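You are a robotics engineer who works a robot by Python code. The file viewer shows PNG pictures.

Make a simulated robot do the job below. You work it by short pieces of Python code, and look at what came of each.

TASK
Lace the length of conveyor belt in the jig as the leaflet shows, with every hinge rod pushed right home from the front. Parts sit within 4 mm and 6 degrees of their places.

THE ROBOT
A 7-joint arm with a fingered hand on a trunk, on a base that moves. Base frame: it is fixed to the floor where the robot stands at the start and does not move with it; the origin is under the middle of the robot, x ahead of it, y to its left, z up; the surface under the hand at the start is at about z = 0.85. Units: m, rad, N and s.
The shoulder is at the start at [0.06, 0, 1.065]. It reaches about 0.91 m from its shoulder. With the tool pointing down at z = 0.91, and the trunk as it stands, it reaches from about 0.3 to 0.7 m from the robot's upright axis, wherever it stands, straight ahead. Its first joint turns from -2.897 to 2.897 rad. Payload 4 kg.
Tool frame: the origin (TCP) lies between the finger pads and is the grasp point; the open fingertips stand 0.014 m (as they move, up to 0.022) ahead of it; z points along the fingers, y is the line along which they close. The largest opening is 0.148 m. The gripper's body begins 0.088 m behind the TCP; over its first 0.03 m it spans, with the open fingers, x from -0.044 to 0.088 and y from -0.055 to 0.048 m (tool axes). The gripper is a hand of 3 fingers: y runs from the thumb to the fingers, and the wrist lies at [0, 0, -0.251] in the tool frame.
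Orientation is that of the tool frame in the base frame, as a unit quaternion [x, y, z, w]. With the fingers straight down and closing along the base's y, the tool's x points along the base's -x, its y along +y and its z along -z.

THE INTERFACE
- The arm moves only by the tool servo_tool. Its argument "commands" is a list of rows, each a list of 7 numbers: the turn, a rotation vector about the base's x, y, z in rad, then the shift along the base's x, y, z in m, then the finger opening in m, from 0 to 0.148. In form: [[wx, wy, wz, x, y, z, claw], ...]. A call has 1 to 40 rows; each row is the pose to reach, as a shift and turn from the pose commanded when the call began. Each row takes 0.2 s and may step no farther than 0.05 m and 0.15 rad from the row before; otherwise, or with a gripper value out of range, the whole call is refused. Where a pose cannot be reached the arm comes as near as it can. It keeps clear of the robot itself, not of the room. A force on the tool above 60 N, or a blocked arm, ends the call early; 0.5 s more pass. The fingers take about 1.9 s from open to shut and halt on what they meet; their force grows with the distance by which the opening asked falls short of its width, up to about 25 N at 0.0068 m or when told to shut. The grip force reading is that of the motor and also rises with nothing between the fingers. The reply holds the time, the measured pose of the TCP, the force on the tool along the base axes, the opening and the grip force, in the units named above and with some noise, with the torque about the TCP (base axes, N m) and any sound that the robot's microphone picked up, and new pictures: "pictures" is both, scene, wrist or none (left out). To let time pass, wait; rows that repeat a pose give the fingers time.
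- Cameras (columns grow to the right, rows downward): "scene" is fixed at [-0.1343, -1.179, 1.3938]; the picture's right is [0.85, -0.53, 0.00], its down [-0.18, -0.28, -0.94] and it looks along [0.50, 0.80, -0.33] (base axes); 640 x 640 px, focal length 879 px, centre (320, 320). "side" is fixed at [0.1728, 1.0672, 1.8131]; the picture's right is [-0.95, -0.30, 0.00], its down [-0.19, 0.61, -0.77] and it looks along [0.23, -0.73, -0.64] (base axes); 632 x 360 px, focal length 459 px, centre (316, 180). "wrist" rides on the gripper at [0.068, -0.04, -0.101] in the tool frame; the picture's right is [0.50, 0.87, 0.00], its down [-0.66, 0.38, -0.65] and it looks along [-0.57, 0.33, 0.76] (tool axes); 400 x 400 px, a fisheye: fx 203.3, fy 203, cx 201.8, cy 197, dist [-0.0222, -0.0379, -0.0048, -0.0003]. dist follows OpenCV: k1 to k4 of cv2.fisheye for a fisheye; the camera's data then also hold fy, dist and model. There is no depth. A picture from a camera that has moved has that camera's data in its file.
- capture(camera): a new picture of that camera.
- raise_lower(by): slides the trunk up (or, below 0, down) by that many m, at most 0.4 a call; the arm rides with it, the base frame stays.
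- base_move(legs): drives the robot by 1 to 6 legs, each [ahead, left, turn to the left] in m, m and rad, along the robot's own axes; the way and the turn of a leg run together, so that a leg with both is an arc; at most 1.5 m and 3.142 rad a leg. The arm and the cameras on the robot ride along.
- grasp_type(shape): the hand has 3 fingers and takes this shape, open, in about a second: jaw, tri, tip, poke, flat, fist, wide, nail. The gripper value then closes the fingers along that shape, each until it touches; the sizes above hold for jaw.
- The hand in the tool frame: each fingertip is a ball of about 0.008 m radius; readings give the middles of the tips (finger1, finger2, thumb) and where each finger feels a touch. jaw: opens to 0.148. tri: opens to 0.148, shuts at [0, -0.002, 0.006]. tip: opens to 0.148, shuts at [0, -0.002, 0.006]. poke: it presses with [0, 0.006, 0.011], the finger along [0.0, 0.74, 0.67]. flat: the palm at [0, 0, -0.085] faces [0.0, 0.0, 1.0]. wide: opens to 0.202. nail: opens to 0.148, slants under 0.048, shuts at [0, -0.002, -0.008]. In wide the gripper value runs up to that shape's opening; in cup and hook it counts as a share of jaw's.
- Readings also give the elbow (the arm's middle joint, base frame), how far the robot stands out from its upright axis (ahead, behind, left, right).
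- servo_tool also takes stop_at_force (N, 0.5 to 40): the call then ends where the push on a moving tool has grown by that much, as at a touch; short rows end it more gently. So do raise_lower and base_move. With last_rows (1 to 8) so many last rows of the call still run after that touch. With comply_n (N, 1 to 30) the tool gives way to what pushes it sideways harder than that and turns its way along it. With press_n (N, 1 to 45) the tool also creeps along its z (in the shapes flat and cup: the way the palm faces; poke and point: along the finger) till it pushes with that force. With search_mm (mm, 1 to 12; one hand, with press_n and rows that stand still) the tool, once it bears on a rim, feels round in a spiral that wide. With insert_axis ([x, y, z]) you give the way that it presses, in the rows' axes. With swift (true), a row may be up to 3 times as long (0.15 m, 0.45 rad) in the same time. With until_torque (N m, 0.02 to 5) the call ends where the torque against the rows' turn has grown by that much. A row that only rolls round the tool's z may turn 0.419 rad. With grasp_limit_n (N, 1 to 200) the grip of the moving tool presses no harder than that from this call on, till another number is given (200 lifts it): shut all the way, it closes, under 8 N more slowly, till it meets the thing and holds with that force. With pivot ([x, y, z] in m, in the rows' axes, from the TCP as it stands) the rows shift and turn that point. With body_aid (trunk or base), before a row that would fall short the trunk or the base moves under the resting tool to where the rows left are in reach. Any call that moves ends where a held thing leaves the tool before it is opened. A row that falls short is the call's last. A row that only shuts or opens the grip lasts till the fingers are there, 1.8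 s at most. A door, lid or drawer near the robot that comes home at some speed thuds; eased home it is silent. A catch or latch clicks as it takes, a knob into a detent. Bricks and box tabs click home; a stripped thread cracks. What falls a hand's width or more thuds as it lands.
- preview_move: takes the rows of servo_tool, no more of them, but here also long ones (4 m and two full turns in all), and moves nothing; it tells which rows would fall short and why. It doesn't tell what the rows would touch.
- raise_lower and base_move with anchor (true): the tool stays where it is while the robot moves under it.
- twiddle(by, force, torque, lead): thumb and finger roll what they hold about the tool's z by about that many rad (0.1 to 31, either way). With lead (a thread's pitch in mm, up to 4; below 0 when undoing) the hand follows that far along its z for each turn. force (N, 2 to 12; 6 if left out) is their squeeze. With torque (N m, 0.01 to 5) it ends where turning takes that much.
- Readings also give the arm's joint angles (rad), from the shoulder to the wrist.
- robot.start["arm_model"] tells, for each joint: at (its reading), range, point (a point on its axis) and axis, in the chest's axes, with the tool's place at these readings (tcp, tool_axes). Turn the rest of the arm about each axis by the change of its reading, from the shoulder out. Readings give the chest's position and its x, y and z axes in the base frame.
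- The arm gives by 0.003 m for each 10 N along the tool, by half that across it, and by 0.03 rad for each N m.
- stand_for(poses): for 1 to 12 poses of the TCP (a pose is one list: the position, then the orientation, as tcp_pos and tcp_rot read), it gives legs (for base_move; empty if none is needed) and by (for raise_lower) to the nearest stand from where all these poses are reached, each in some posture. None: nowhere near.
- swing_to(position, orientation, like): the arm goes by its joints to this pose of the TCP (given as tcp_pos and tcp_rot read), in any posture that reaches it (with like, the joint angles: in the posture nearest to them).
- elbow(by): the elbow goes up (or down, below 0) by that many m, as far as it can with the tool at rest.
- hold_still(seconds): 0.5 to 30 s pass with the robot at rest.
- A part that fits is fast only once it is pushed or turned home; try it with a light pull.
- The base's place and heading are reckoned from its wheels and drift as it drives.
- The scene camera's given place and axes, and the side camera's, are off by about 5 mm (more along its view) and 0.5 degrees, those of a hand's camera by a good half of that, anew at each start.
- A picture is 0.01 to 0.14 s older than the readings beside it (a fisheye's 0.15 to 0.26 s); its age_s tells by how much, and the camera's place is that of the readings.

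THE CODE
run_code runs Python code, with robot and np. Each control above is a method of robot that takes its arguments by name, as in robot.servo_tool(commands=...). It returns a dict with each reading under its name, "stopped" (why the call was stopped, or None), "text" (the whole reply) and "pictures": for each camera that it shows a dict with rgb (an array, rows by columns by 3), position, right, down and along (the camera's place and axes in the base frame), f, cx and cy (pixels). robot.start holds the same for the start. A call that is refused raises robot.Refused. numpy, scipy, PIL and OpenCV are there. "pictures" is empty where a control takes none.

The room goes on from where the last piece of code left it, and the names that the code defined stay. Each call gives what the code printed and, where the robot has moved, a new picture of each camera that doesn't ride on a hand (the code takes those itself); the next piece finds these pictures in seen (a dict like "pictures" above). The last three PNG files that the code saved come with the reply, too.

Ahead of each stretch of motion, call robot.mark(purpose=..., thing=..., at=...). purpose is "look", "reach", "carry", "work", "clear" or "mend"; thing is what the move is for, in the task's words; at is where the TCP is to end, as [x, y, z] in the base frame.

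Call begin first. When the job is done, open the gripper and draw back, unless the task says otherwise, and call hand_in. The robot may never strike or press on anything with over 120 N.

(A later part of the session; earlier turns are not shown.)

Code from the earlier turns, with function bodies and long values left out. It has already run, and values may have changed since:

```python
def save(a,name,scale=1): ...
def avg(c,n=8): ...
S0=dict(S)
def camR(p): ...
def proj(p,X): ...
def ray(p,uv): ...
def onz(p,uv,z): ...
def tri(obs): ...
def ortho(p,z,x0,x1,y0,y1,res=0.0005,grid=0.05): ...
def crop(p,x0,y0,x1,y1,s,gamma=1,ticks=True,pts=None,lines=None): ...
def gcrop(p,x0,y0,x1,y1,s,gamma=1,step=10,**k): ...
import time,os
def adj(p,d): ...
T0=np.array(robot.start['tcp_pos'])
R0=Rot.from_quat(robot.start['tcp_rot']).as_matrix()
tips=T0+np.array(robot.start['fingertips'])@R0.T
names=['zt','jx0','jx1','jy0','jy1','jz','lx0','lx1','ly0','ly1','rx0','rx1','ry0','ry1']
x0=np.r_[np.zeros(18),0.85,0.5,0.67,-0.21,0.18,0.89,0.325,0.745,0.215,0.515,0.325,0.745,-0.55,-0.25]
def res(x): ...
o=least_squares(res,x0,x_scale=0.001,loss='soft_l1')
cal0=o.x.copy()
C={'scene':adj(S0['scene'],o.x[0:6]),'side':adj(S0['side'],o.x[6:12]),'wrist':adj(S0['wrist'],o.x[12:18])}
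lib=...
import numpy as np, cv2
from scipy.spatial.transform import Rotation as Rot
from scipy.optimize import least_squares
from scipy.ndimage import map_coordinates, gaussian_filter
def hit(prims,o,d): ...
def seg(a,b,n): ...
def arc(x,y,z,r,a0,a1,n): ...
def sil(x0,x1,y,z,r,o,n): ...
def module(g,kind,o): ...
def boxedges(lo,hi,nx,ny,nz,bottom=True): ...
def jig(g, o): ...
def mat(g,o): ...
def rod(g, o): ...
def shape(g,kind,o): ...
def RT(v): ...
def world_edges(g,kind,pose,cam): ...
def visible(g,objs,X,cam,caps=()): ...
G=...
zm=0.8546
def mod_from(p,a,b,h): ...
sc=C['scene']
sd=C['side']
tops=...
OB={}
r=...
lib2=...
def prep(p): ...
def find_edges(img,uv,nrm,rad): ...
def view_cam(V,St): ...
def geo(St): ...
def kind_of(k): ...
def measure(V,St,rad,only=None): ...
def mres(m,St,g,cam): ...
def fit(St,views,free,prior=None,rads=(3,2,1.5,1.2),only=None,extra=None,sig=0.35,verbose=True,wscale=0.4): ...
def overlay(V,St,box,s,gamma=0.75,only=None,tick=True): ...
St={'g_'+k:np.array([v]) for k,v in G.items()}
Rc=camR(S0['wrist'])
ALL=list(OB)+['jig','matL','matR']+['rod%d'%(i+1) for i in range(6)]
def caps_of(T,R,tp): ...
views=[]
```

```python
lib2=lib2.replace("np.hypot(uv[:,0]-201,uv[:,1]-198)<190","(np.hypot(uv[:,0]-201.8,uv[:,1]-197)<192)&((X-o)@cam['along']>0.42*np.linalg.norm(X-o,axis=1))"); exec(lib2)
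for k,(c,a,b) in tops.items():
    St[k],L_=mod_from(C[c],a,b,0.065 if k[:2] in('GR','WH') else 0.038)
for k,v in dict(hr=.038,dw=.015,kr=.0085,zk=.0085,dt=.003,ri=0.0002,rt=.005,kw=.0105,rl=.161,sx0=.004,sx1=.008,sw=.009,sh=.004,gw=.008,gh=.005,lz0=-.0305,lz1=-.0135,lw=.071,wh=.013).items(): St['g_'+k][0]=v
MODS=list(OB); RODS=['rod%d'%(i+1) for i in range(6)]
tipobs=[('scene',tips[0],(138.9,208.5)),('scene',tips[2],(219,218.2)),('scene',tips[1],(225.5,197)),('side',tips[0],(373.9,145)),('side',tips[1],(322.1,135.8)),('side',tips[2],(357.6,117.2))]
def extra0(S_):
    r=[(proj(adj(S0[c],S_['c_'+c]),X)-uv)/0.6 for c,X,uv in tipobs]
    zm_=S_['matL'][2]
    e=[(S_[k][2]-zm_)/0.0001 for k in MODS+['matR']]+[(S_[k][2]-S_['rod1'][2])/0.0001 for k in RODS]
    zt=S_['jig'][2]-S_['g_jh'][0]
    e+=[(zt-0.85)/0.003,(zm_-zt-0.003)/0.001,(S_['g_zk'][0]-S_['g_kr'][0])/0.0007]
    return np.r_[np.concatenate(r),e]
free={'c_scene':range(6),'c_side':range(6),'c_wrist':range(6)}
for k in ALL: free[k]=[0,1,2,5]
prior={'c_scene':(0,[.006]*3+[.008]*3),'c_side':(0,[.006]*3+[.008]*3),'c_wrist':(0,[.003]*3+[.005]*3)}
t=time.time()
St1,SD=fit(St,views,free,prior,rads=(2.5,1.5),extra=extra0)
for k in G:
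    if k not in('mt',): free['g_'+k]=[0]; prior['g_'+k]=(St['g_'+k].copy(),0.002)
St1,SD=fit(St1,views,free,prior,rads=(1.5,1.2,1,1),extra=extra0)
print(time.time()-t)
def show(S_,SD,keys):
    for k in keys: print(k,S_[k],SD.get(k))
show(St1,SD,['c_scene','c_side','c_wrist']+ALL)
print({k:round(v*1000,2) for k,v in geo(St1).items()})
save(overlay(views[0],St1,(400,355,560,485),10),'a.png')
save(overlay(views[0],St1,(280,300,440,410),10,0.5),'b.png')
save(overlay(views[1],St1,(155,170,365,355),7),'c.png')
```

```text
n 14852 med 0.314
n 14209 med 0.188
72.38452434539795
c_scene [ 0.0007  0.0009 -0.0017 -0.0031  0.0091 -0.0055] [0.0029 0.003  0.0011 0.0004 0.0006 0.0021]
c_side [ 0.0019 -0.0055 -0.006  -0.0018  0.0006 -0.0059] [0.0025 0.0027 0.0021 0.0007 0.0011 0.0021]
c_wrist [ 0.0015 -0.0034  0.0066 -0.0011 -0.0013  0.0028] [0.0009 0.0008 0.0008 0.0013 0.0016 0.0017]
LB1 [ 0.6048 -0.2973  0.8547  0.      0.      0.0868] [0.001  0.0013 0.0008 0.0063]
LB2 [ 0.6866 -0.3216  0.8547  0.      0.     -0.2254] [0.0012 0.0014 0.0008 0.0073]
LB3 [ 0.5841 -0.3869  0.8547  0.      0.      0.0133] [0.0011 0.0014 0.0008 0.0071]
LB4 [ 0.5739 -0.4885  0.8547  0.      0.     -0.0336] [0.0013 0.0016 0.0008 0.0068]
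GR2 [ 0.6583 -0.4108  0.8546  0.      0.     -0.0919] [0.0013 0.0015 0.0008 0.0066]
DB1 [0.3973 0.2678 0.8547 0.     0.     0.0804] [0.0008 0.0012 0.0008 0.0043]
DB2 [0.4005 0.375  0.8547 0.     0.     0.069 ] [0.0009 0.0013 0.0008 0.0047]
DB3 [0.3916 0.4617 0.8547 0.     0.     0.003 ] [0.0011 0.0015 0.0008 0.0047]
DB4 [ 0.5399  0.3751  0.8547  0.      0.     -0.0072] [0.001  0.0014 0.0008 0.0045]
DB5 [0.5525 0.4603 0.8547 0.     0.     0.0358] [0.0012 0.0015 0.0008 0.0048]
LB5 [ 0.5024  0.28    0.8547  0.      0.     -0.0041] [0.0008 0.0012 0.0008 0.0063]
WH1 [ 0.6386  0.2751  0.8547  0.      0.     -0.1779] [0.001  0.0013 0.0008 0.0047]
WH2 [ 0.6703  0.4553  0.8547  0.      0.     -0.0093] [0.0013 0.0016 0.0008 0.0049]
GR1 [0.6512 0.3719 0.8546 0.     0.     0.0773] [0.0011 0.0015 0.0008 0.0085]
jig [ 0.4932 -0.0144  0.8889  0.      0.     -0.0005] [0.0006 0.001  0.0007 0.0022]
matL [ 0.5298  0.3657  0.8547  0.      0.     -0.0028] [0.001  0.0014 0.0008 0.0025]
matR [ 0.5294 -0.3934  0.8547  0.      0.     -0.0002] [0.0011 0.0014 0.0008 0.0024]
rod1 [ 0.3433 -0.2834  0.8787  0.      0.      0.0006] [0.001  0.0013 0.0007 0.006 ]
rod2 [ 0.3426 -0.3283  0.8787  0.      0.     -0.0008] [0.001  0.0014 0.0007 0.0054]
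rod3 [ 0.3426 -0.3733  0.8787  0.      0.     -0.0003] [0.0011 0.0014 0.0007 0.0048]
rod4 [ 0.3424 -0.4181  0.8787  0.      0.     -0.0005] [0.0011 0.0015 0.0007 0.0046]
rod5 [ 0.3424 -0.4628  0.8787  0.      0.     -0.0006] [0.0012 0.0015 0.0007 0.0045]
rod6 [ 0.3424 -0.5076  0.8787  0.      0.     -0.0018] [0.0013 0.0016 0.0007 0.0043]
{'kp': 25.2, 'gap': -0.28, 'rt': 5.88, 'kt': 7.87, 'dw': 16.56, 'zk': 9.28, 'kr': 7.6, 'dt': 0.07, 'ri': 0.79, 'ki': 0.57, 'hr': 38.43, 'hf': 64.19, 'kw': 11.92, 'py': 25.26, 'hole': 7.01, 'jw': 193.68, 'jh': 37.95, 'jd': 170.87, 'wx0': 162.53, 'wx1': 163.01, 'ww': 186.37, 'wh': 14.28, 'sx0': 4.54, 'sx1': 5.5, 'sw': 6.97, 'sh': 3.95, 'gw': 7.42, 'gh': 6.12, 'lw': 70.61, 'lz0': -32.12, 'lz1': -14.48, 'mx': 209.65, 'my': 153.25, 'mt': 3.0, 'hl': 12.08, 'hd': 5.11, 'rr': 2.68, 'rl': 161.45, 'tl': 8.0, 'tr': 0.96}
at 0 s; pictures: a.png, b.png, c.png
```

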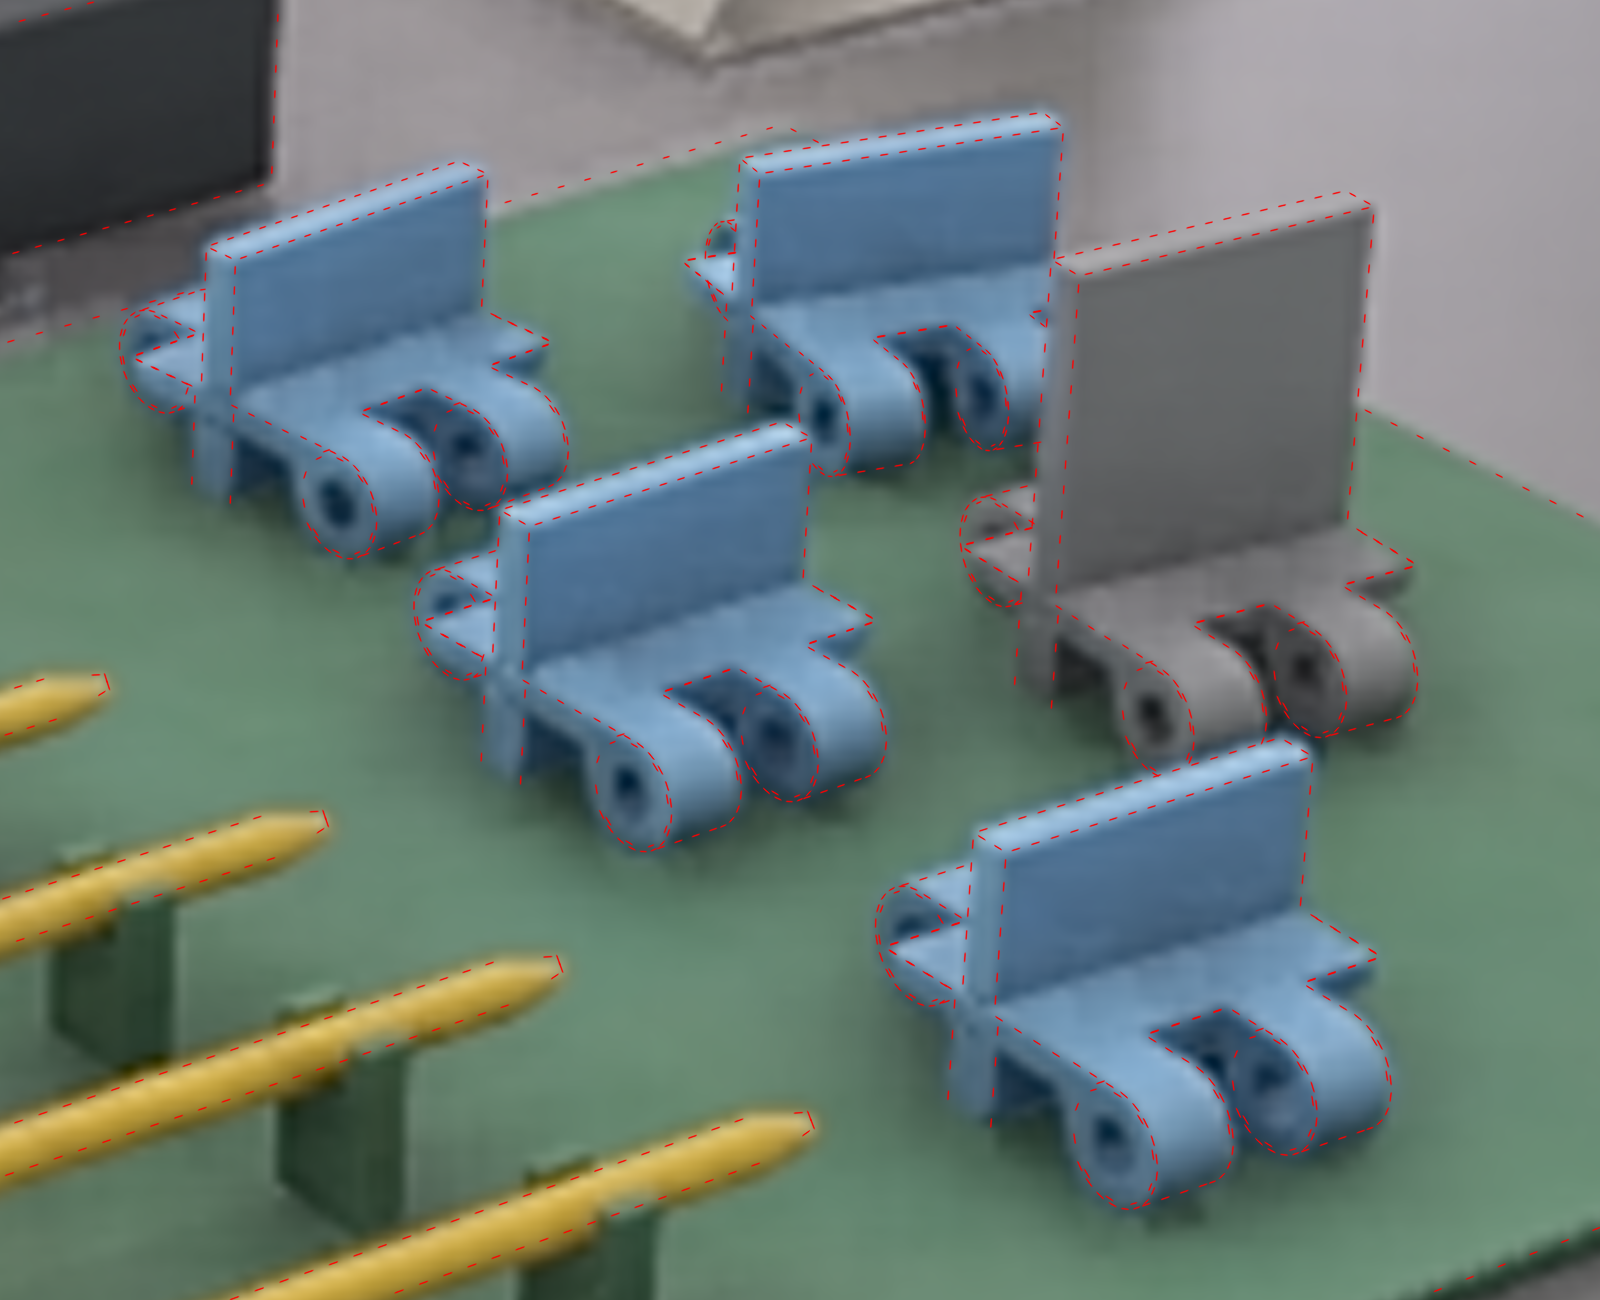

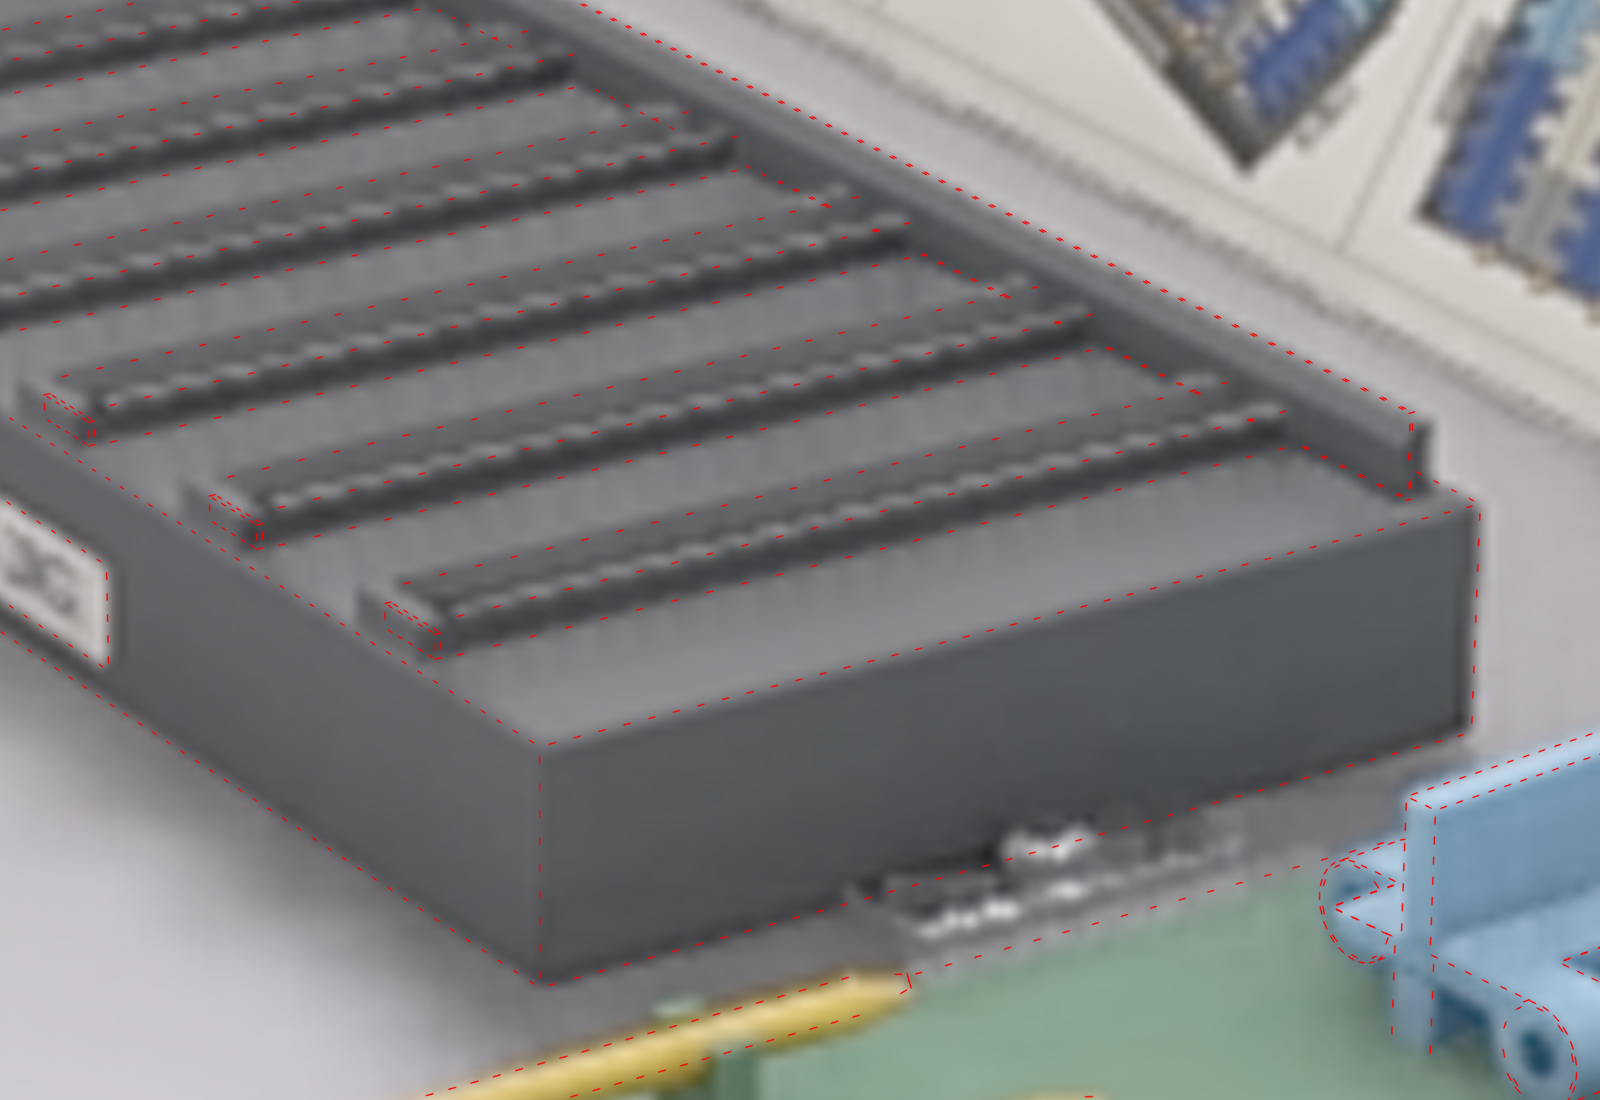

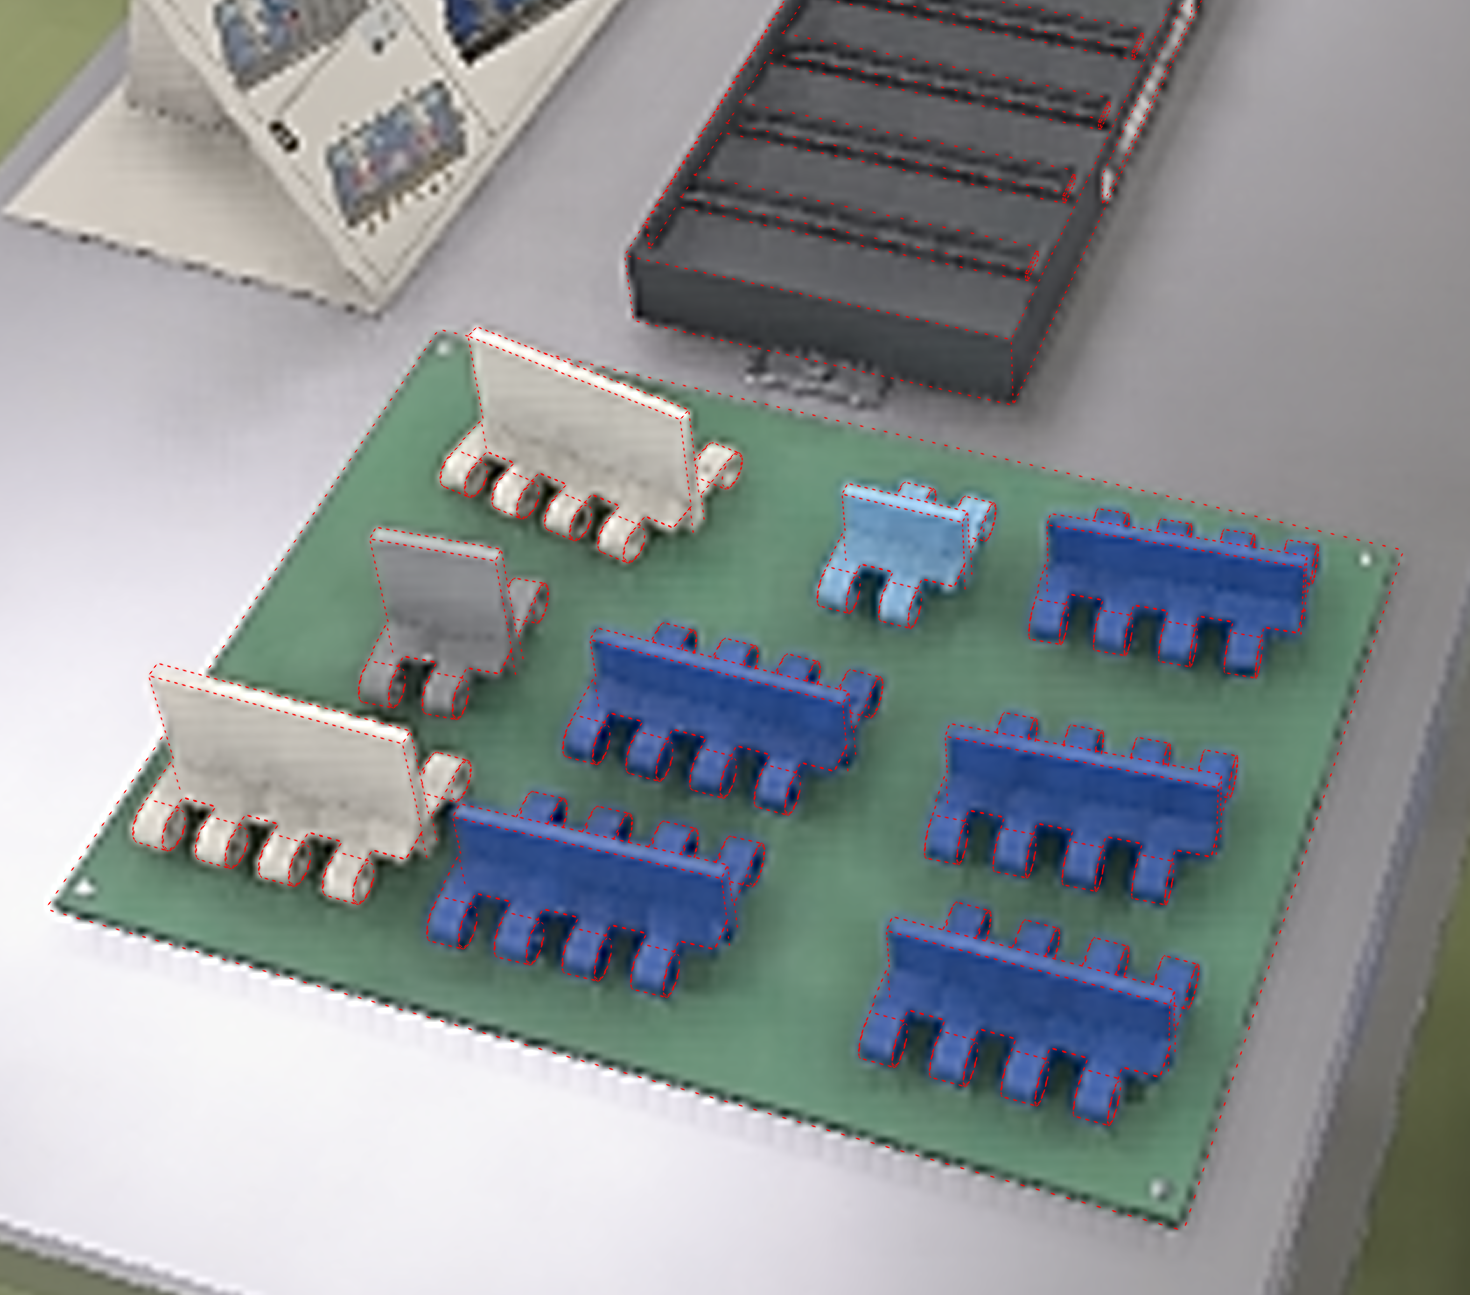

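```python
St=St1
for k,v in dict(hole=.0036,dt=.003,wx1=.1665,sx0=.004,sx1=.008,sw=.009,kt=.007,kr=.008,zk=.009,gap=.0003,kp=.025,ri=.0003,ki=.0003,py=.025,kw=.0113,rr=.003,hd=.0053).items(): St['g_'+k][0]=v
Rdown=np.diag([-1.,1,-1])
def Rz(a): return Rot.from_rotvec([0,0,a]).as_matrix()
def Ry(a): return Rot.from_rotvec([0,a,0]).as_matrix()
def quat(R): return Rot.from_matrix(R).as_quat().tolist()
def gp(k,tilt=0):
    v=St[k]; h=0.052 if k[:2] in('GR','WH') else 0.033
    return [v[0],v[1],v[2]+h]+quat(Rz(v[5])@Ry(-tilt)@Rdown)
for k in MODS:
    r=robot.stand_for(poses=[gp(k)]); print(k,r['text'])
print(robot.stand_for(poses=[gp(k) for k in MODS if St[k][1]>0]+[[0.63,0.135,0.925]+quat(Rdown),[0.63,0.035,0.925]+quat(Rdown)])['text'])
print(robot.stand_for(poses=[gp(k) for k in MODS if St[k][1]<0])['text'])
print(robot.stand_for(poses=[gp(k) for k in MODS[:12]])['text'])
save(gcrop(S0['scene'],0,230,320,640,3.5,0.7,step=20),'a.png')
save(gcrop(S0['side'],340,100,632,360,5,0.7,step=20),'b.png')
```

```text
LB1 legs: [[0.0, -0.225, 0.0]]
by: 0.0
LB2 legs: None
by: None
LB3 legs: [[0.0, -0.3, 0.0]]
by: 0.0
LB4 legs: [[0.0, -0.375, 0.0]]
by: 0.0
GR2 legs: [[0.0, -0.375, 0.0]]
by: 0.0
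DB1 legs: []
by: 0.0
DB2 legs: []
by: 0.0
DB3 legs: [[0.0, 0.075, 0.0]]
by: 0.0
DB4 legs: [[0.0, 0.15, 0.0]]
by: 0.0
DB5 legs: [[0.0, 0.3, 0.0]]
by: 0.0
LB5 legs: []
by: 0.0
WH1 legs: [[0.0, 0.225, 0.0]]
by: 0.0
WH2 legs: [[0.375, 0.9, 0.0]]
by: 0.0
GR1 legs: [[0.0, 0.3, 0.0]]
by: 0.0
legs: None
by: None
legs: None
by: None
legs: None
by: None
at 0 s; pictures: scene, side, a.png, b.png
```

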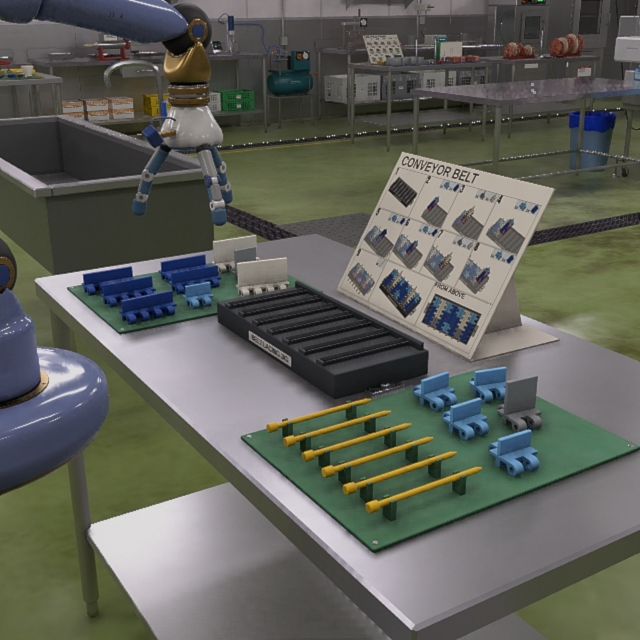

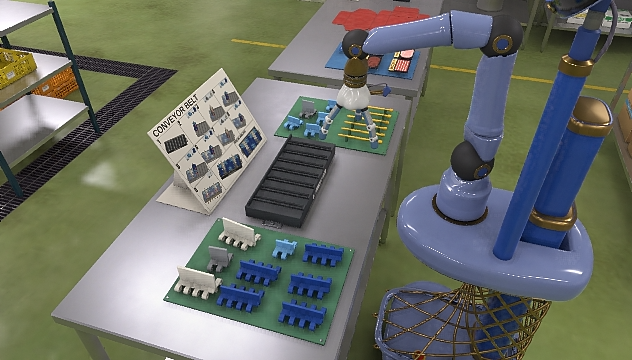

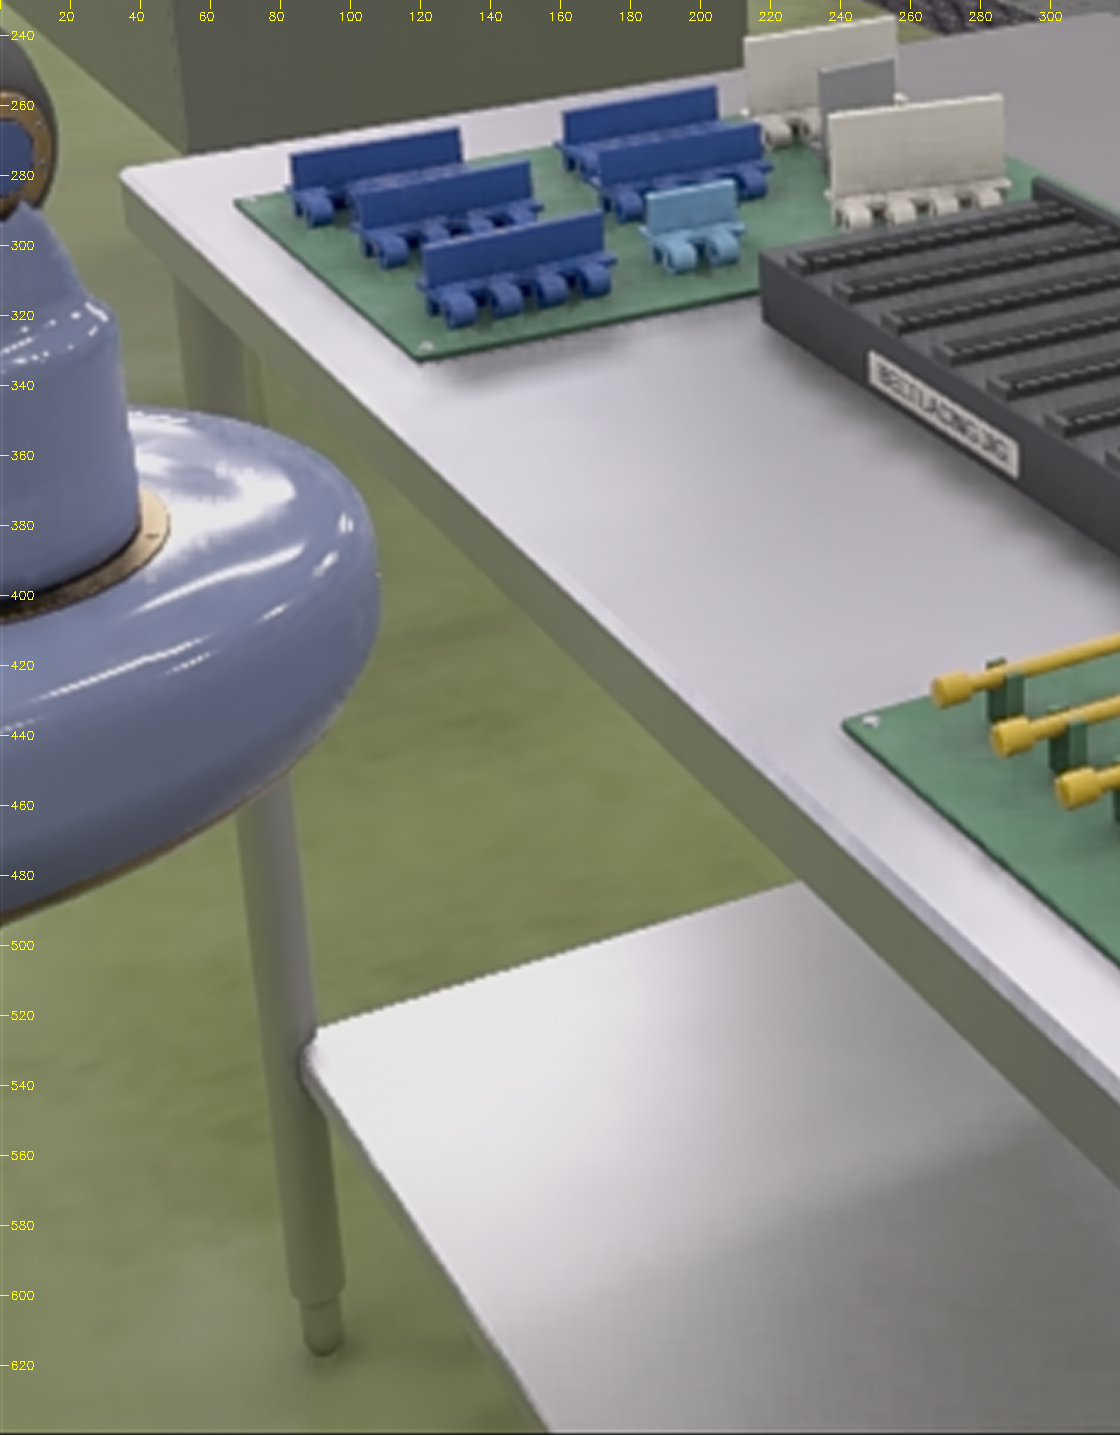

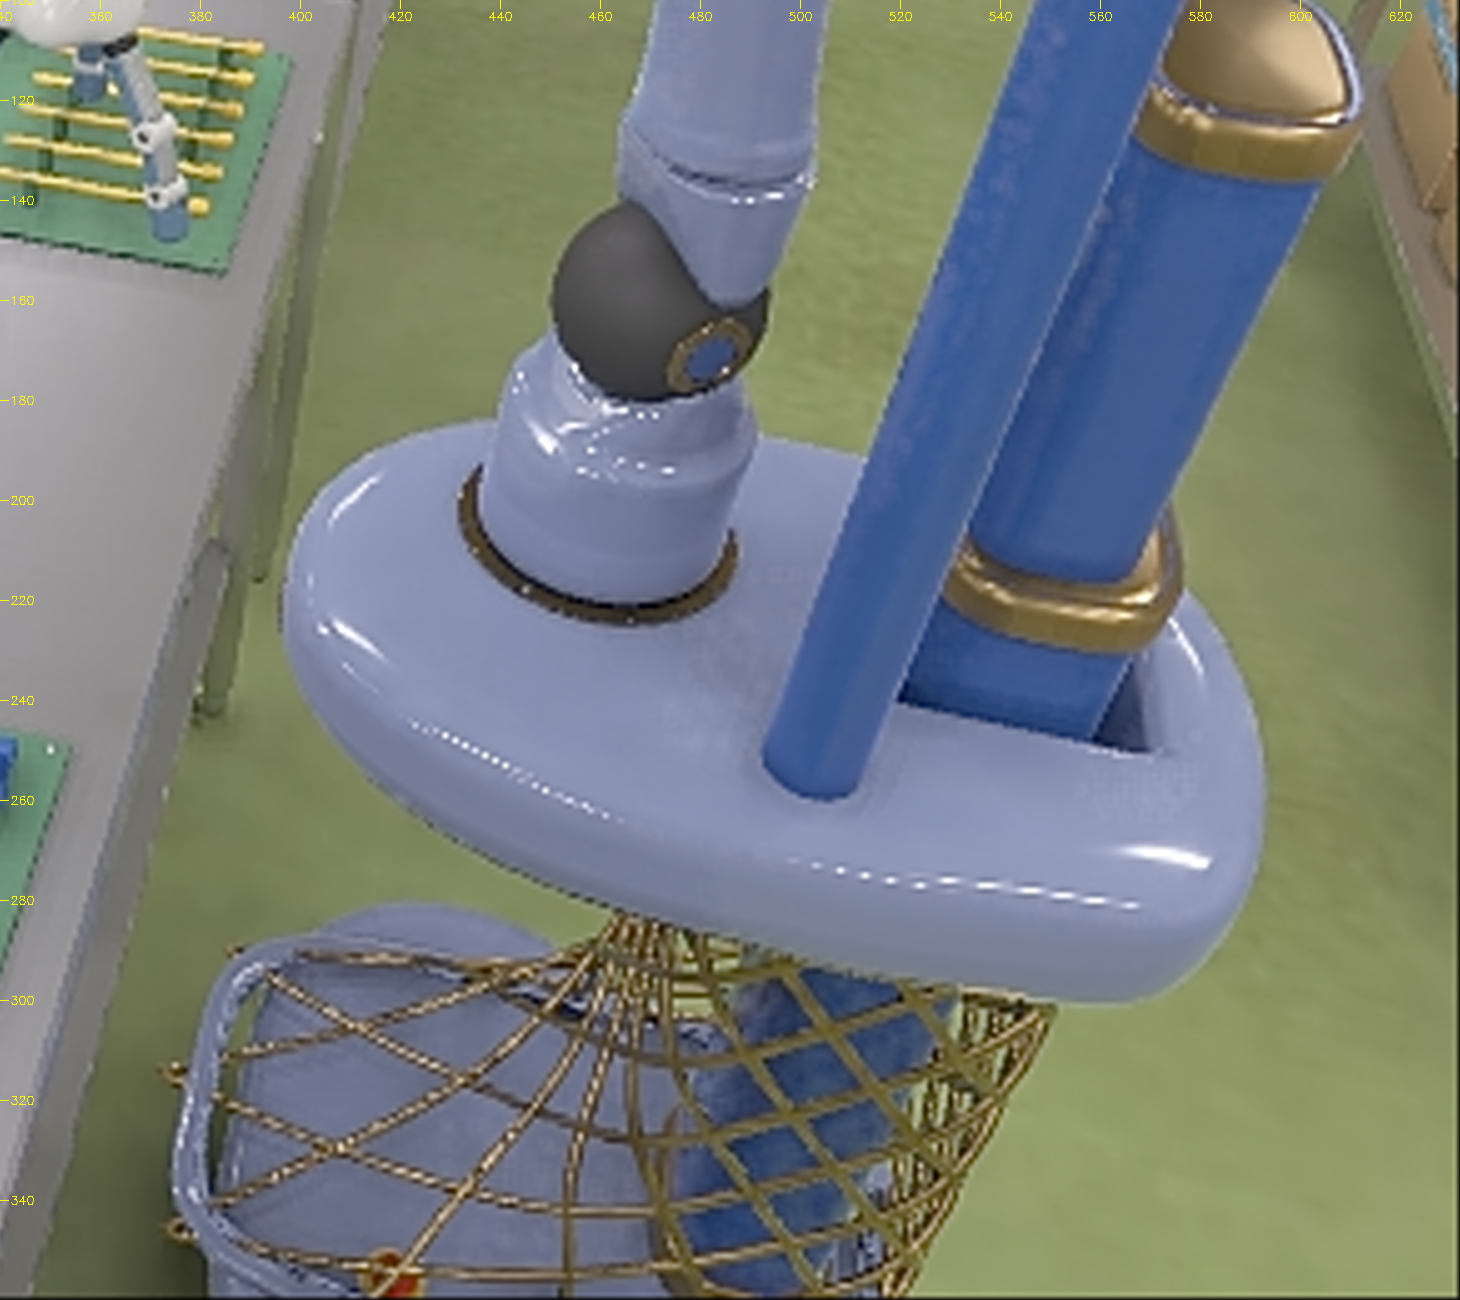

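```python
def prev(pos,R,T=T0,Rc=R0):
    return robot.preview_move(commands=[list(Rot.from_matrix(R@Rc.T).as_rotvec())+list(np.array(pos)-T)+[0.05]])['text']
for k,b,tilt in [('WH2',(0.02,0.2),12),('DB5',(0.02,0.2),10),('GR1',(0.02,0.2),12),('LB2',(0.02,-0.08),10),('GR2',(0.02,-0.08),12),('LB4',(0.02,-0.08),10),('WH1',(0.02,-0.08),12),('DB3',(0.02,-0.08),10)]:
    for dz in(0,0.06):
        g_=gp(k,np.radians(tilt)); R=Rot.from_quat(g_[3:]).as_matrix(); p=np.array(g_[:3])-[b[0],b[1],-dz]
        w=p+R@[0,0,-0.251]
        print(k,dz,round(np.linalg.norm(w-[0.06,0,1.064]),3),prev(p,R)[:200].replace('\n',' | '))
cs={V['cam']:view_cam(V,St) for V in views}
for z in(0.82,0.85,0.88):
    print(z,onz(cs['side'],[[396.5,222],[398,210],[398.5,235]],z).round(3).tolist(),onz(cs['wrist'],[[330,56],[300,52],[275,43]],z).round(3).tolist())
print('table edge',onz(cs['side'],[[375,208]],0.851),onz(cs['wrist'],[[200,38],[250,59]],0.851))
print('base front',tri([(cs['side'],(373.5,314)),(cs['wrist'],(184,13.5))]),tri([(cs['side'],(374.5,345.5)),(cs['wrist'],(264.5,56.5))]))
print('leg foot',onz(cs['scene'],(92,616),0.0)); 
for z in(0.15,0.2,0.25): print(z,onz(cs['scene'],[(86,532),(157,639)],z))
```

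```text
WH2 0 0.602 every row is in reach | fingertips at the last pose, as now bent (base frame): [[0.582, 0.297, 0.886], [0.721, 0.296, 0.915], [0.65, 0.174, 0.901]]
WH2 0.06 0.614 every row is in reach | fingertips at the last pose, as now bent (base frame): [[0.582, 0.297, 0.946], [0.721, 0.296, 0.975], [0.65, 0.174, 0.961]]
DB5 0 0.506 every row is in reach | fingertips at the last pose, as now bent (base frame): [[0.462, 0.299, 0.869], [0.601, 0.304, 0.894], [0.536, 0.179, 0.882]]
DB5 0.06 0.518 every row is in reach | fingertips at the last pose, as now bent (base frame): [[0.462, 0.299, 0.929], [0.601, 0.304, 0.954], [0.536, 0.179, 0.942]]
GR1 0 0.553 every row is in reach | fingertips at the last pose, as now bent (base frame): [[0.56, 0.208, 0.886], [0.698, 0.219, 0.915], [0.638, 0.091, 0.901]]
GR1 0.06 0.565 every row is in reach | fingertips at the last pose, as now bent (base frame): [[0.56, 0.208, 0.946], [0.698, 0.219, 0.975], [0.638, 0.091, 0.961]]
LB2 0 0.614 every row is in reach | fingertips at the last pose, as now bent (base frame): [[0.608, -0.186, 0.869], [0.744, -0.217, 0.894], [0.649, -0.321, 0.882]]
LB2 0.06 0.624 every row is in reach | fingertips at the last pose, as now bent (base frame): [[0.608, -0.186, 0.929], [0.744, -0.217, 0.954], [0.649, -0.321, 0.942]]
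GR2 0 0.625 every row is in reach | fingertips at the last pose, as now bent (base frame): [[0.574, -0.283, 0.886], [0.712, -0.296, 0.915], [0.631, -0.412, 0.901]]
GR2 0.06 0.637 every row is in reach | fingertips at the last pose, as now bent (base frame): [[0.574, -0.283, 0.946], [0.712, -0.296, 0.975], [0.631, -0.412, 0.961]]
LB4 0 0.611 every row is in reach | fingertips at the last pose, as now bent (base frame): [[0.486, -0.365, 0.869], [0.626, -0.369, 0.894], [0.552, -0.49, 0.882]]
LB4 0.06 0.621 every row is in reach | fingertips at the last pose, as now bent (base frame): [[0.486, -0.365, 0.929], [0.626, -0.369, 0.954], [0.552, -0.49, 0.942]]
WH1 0 0.631 every row is in reach | fingertips at the last pose, as now bent (base frame): [[0.558, 0.408, 0.886], [0.695, 0.383, 0.915], [0.605, 0.275, 0.901]]
WH1 0.06 0.642 every row is in reach | fingertips at the last pose, as now bent (base frame): [[0.558, 0.408, 0.946], [0.695, 0.383, 0.975], [0.605, 0.275, 0.961]]
DB3 0 0.608 every row is in reach | fingertips at the last pose, as now bent (base frame): [[0.302, 0.583, 0.869], [0.442, 0.583, 0.894], [0.372, 0.46, 0.882]]
DB3 0.06 0.618 every row is in reach | fingertips at the last pose, as now bent (base frame): [[0.302, 0.583, 0.929], [0.442, 0.583, 0.954], [0.372, 0.46, 0.942]]
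0.82 [[0.23, 0.041, 0.82], [0.234, -0.013, 0.82], [0.216, 0.093, 0.82]] [[0.141, 0.185, 0.82], [0.197, 0.127, 0.82], [0.219, 0.078, 0.82]]
0.85 [[0.229, 0.072, 0.85], [0.233, 0.02, 0.85], [0.214, 0.123, 0.85]] [[0.155, 0.169, 0.85], [0.207, 0.116, 0.85], [0.227, 0.07, 0.85]]
0.88 [[0.227, 0.103, 0.88], [0.231, 0.052, 0.88], [0.213, 0.152, 0.88]] [[0.17, 0.153, 0.88], [0.217, 0.105, 0.88], [0.236, 0.063, 0.88]]
table edge [[0.3009 0.0324 0.851 ]] [[ 0.296  -0.0358  0.851 ]
 [ 0.2849  0.0532  0.851 ]]
base front (array([ 0.1999, -0.2036,  0.0499]), [array([19.2, -5.4]), array([-1. , 12.2])]) (array([0.2071, 0.1911, 0.3801]), [array([ 6.9, -0. ]), array([-1.9,  4.5])])
leg foot [0.3203 0.6002 0.    ]
0.15 [[0.3619 0.728  0.15  ]
 [0.3619 0.2652 0.15  ]]
0.2 [[0.342  0.6513 0.2   ]
 [0.342  0.2071 0.2   ]]
0.25 [[0.322  0.5745 0.25  ]
 [0.322  0.149  0.25  ]]
at 0 s; pictures: scene, side
```

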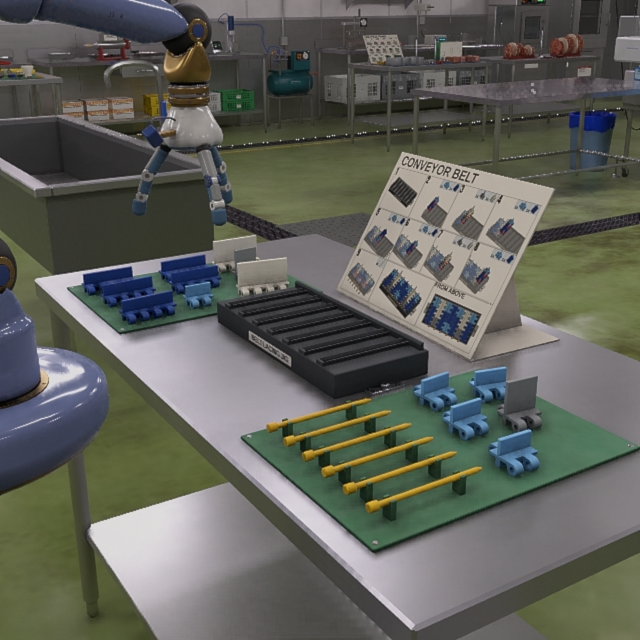

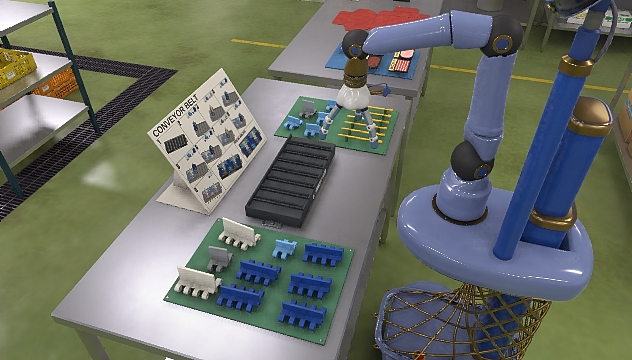

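```python
lib3=r'''
LOG=[]
def upd(r):
    global cur,T,Rt
    cur=r; T=np.array(r['tcp_pos']); Rt=Rot.from_quat(r['tcp_rot']).as_matrix(); LOG.append({k:v for k,v in r.items() if k!='pictures'}); return r
def brief(r=None):
    r=r or cur
    e=Rot.from_matrix(Rot.from_quat(r['tcp_rot']).as_matrix()@Rdown.T).as_euler('xyz',degrees=True)
    keys=('time_s','tcp_pos','tcp_rot','contact_force','ft_torque','gripper_width','grasp_force','shape','fingertips','joint angles','elbow','trunk travel','robot x','stands out','chest')
    ex=[l for l in r['text'].split('\n') if not l.startswith(keys)]
    print('t',r['time_s'],'tcp',r['tcp_pos'],'eul',e.round(2),'F',r['contact_force'],'M',r['ft_torque'],'w',r['gripper_width'],'g',r['grasp_force'],'stop',r['stopped'],ex)
def rounded(pts,rad):
    pts=[np.array(p,float) for p in pts]; out=[pts[0]]
    for i in range(1,len(pts)-1):
        a,b,c=pts[i-1:i+2]; la=np.linalg.norm(b-a); lc=np.linalg.norm(c-b)
        ra,rc=rad[i-1] if isinstance(rad[0],(tuple,list)) else rad
        ra=min(ra,la*(1 if i==1 else .5)); rc=min(rc,lc*(1 if i==len(pts)-2 else .5))
        p=b+(a-b)/max(la,1e-9)*ra; q=b+(c-b)/max(lc,1e-9)*rc
        for t in np.linspace(0,1,20): out.append((1-t)**2*p+2*t*(1-t)*b+t*t*q)
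    out.append(pts[-1]); return np.array(out)
def plan(pts,R1,w,rad=(0.04,0.04),v=0.044,acc=0.014,rspan=(0.1,0.85),R0_=None,nmin=2):
    P=rounded([T]+list(pts),rad); s=np.r_[0,np.cumsum(np.linalg.norm(np.diff(P,axis=0),axis=1))]; L=s[-1]
    rv=Rot.from_matrix(R1@Rt.T).as_rotvec()
    for n in range(nmin,41):
        st=np.minimum(np.minimum((np.arange(n)+.6)*acc,(n-np.arange(n)-.5)*acc),v)
        u=np.cumsum(st)/st.sum(); f=np.clip((u-rspan[0])/(rspan[1]-rspan[0]),0,1); f=f*f*(3-2*f)
        if st.sum()>=L and np.max(np.diff(np.r_[0,f]))*np.linalg.norm(rv)<0.13: break
    Q=np.stack([np.interp(u*L,s,P[:,i]) for i in range(3)],1)
    return [list(rv*f[i])+list(Q[i]-T)+[float(w(u[i]) if callable(w) else w)] for i in range(n)]
def run(rows,**k):
    r=upd(robot.servo_tool(commands=[[float(x) for x in row] for row in rows],**k)); brief(r); return r
nview=[0]
def snap(cam,objs,n=4):
    p=avg(cam,n); nview[0]+=1
    V=dict(id='v%d%s'%(nview[0],cam),cam=cam,p=p,img=prep(p),tcp=T.copy(),Rt=Rt.copy(),objs=list(objs),caps=caps_of(T,Rt,cur['fingertips']),tips=np.array(cur['fingertips']),t=cur['time_s'])
    VIEWS.append(V); return V
def Rtool(yaw,tilt): return Rz(yaw)@Ry(-np.radians(tilt))@Rdown
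'''
exec(lib3); VIEWS=list(views); upd(robot.start)
HG={'LB':0.0375,'DB':0.0375,'GR':0.058,'WH':0.058}   # TCP over the module's foot; the tips' middles are 6 mm lower
def grasp_pose(v,kind,tilt,dx=0,yoff=0.0037):
    R=Rtool(v[5],tilt); c=v[:3]+Rz(v[5])@[dx,0,HG[kind]-0.006]
    return c-R@[0,-yoff,0.006],R
g_,R_=grasp_pose(St['LB5'],'LB',8)
robot.mark(purpose='reach',thing='light blue belt module for row 1',at=g_.tolist())
r=upd(robot.base_move(legs=[[0,0.22,0]])); print(r['text'])
```

```text
time_s: 2.2
tcp_pos: [0.3923, 0.2421, 1.1066]
tcp_rot: [0.0, 1.0, 0.001, 0.0]
contact_force: [0.2, 0.3, 0.3]
ft_torque: [-0.02, 0.03, 0.0]
gripper_width: 0.1479
grasp_force: 0.0
shape: jaw
fingertips: [[0.0704, 0.0408, 0.0054], [-0.0708, 0.0404, 0.0059], [-0.0005, -0.0816, 0.0058]]
joint angles: [-0.564, -0.089, -0.468, 1.904, -0.042, 1.318, -1.463]
elbow: [0.0711, 0.2083, 1.4028]
trunk travel left (down, up): [-0.5, 0.09]
robot x, y, heading: [0.0055, 0.2184, 0.0]
stands out: [0.474, 0.285, 0.323, 0.3]
chest position: [0.0012, 0.2222, 1.0655]
chest axes: [[1.0, 0.0005, 0.0], [-0.0005, 1.0, -0.0003], [0.0, 0.0003, 1.0]]
at 2 s; pictures: scene, side
```

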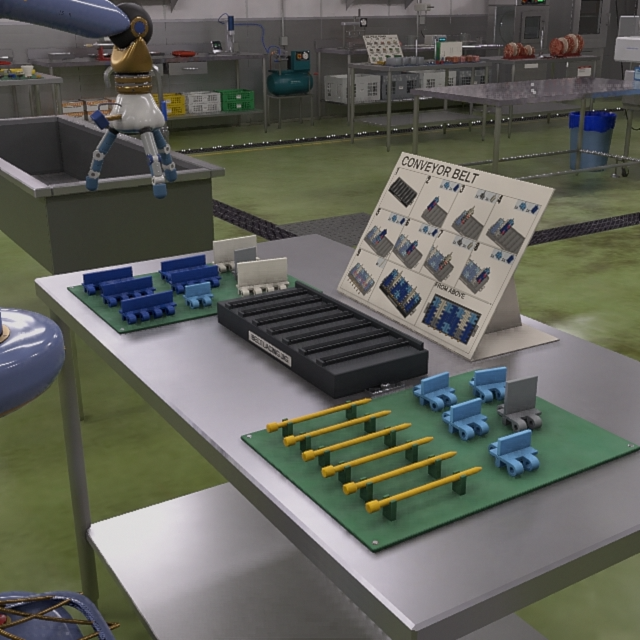

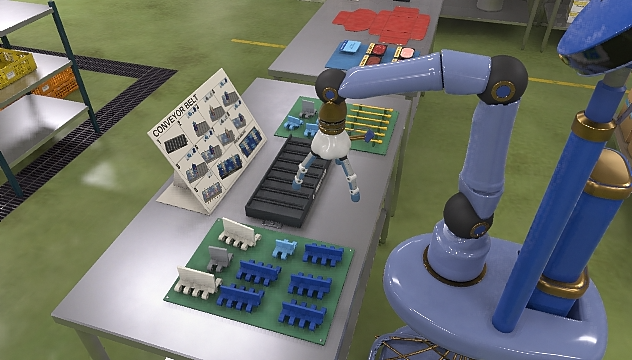

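```python
NOW=list(ALL)
V1=[snap(c,NOW,6) for c in('wrist','scene','side')]
g_,R_=grasp_pose(St['LB5'],'LB',0)
hv=g_+[0,0,0.032]
rows=plan([hv+[0,0,0.07],hv],R_,0.045,rad=(0.12,0.06),v=0.036,acc=0.010)
print(len(rows))
run(rows); print(cur['fingertips'],hv)
V2=[snap(c,NOW,6) for c in('wrist','scene','side')]
save(overlay(V1[0],St,(0,0,400,340),4),'a.png')
save(overlay(V2[0],St,(0,0,400,340),4),'b.png')
save(crop(V2[1]['p'],130,130,290,330,6),'c.png')
```

```text
10
t 4.6 tcp [0.5036, 0.2825, 0.9239] eul [0.11 0.   0.  ] F [-0.1, 0.7, 0.1] M [-0.04, 0.0, 0.01] w 0.0415 g 0.1 stop None ["joints allow a turn about the tool's z of: [5.236, -2.443]"]
[[0.0194, 0.0122, 0.0035], [-0.0197, 0.0116, 0.004], [0.0001, -0.0283, 0.0041]] [0.5024 0.2837 0.9242]
at 5 s; pictures: scene, side, a.png, b.png, c.png
```

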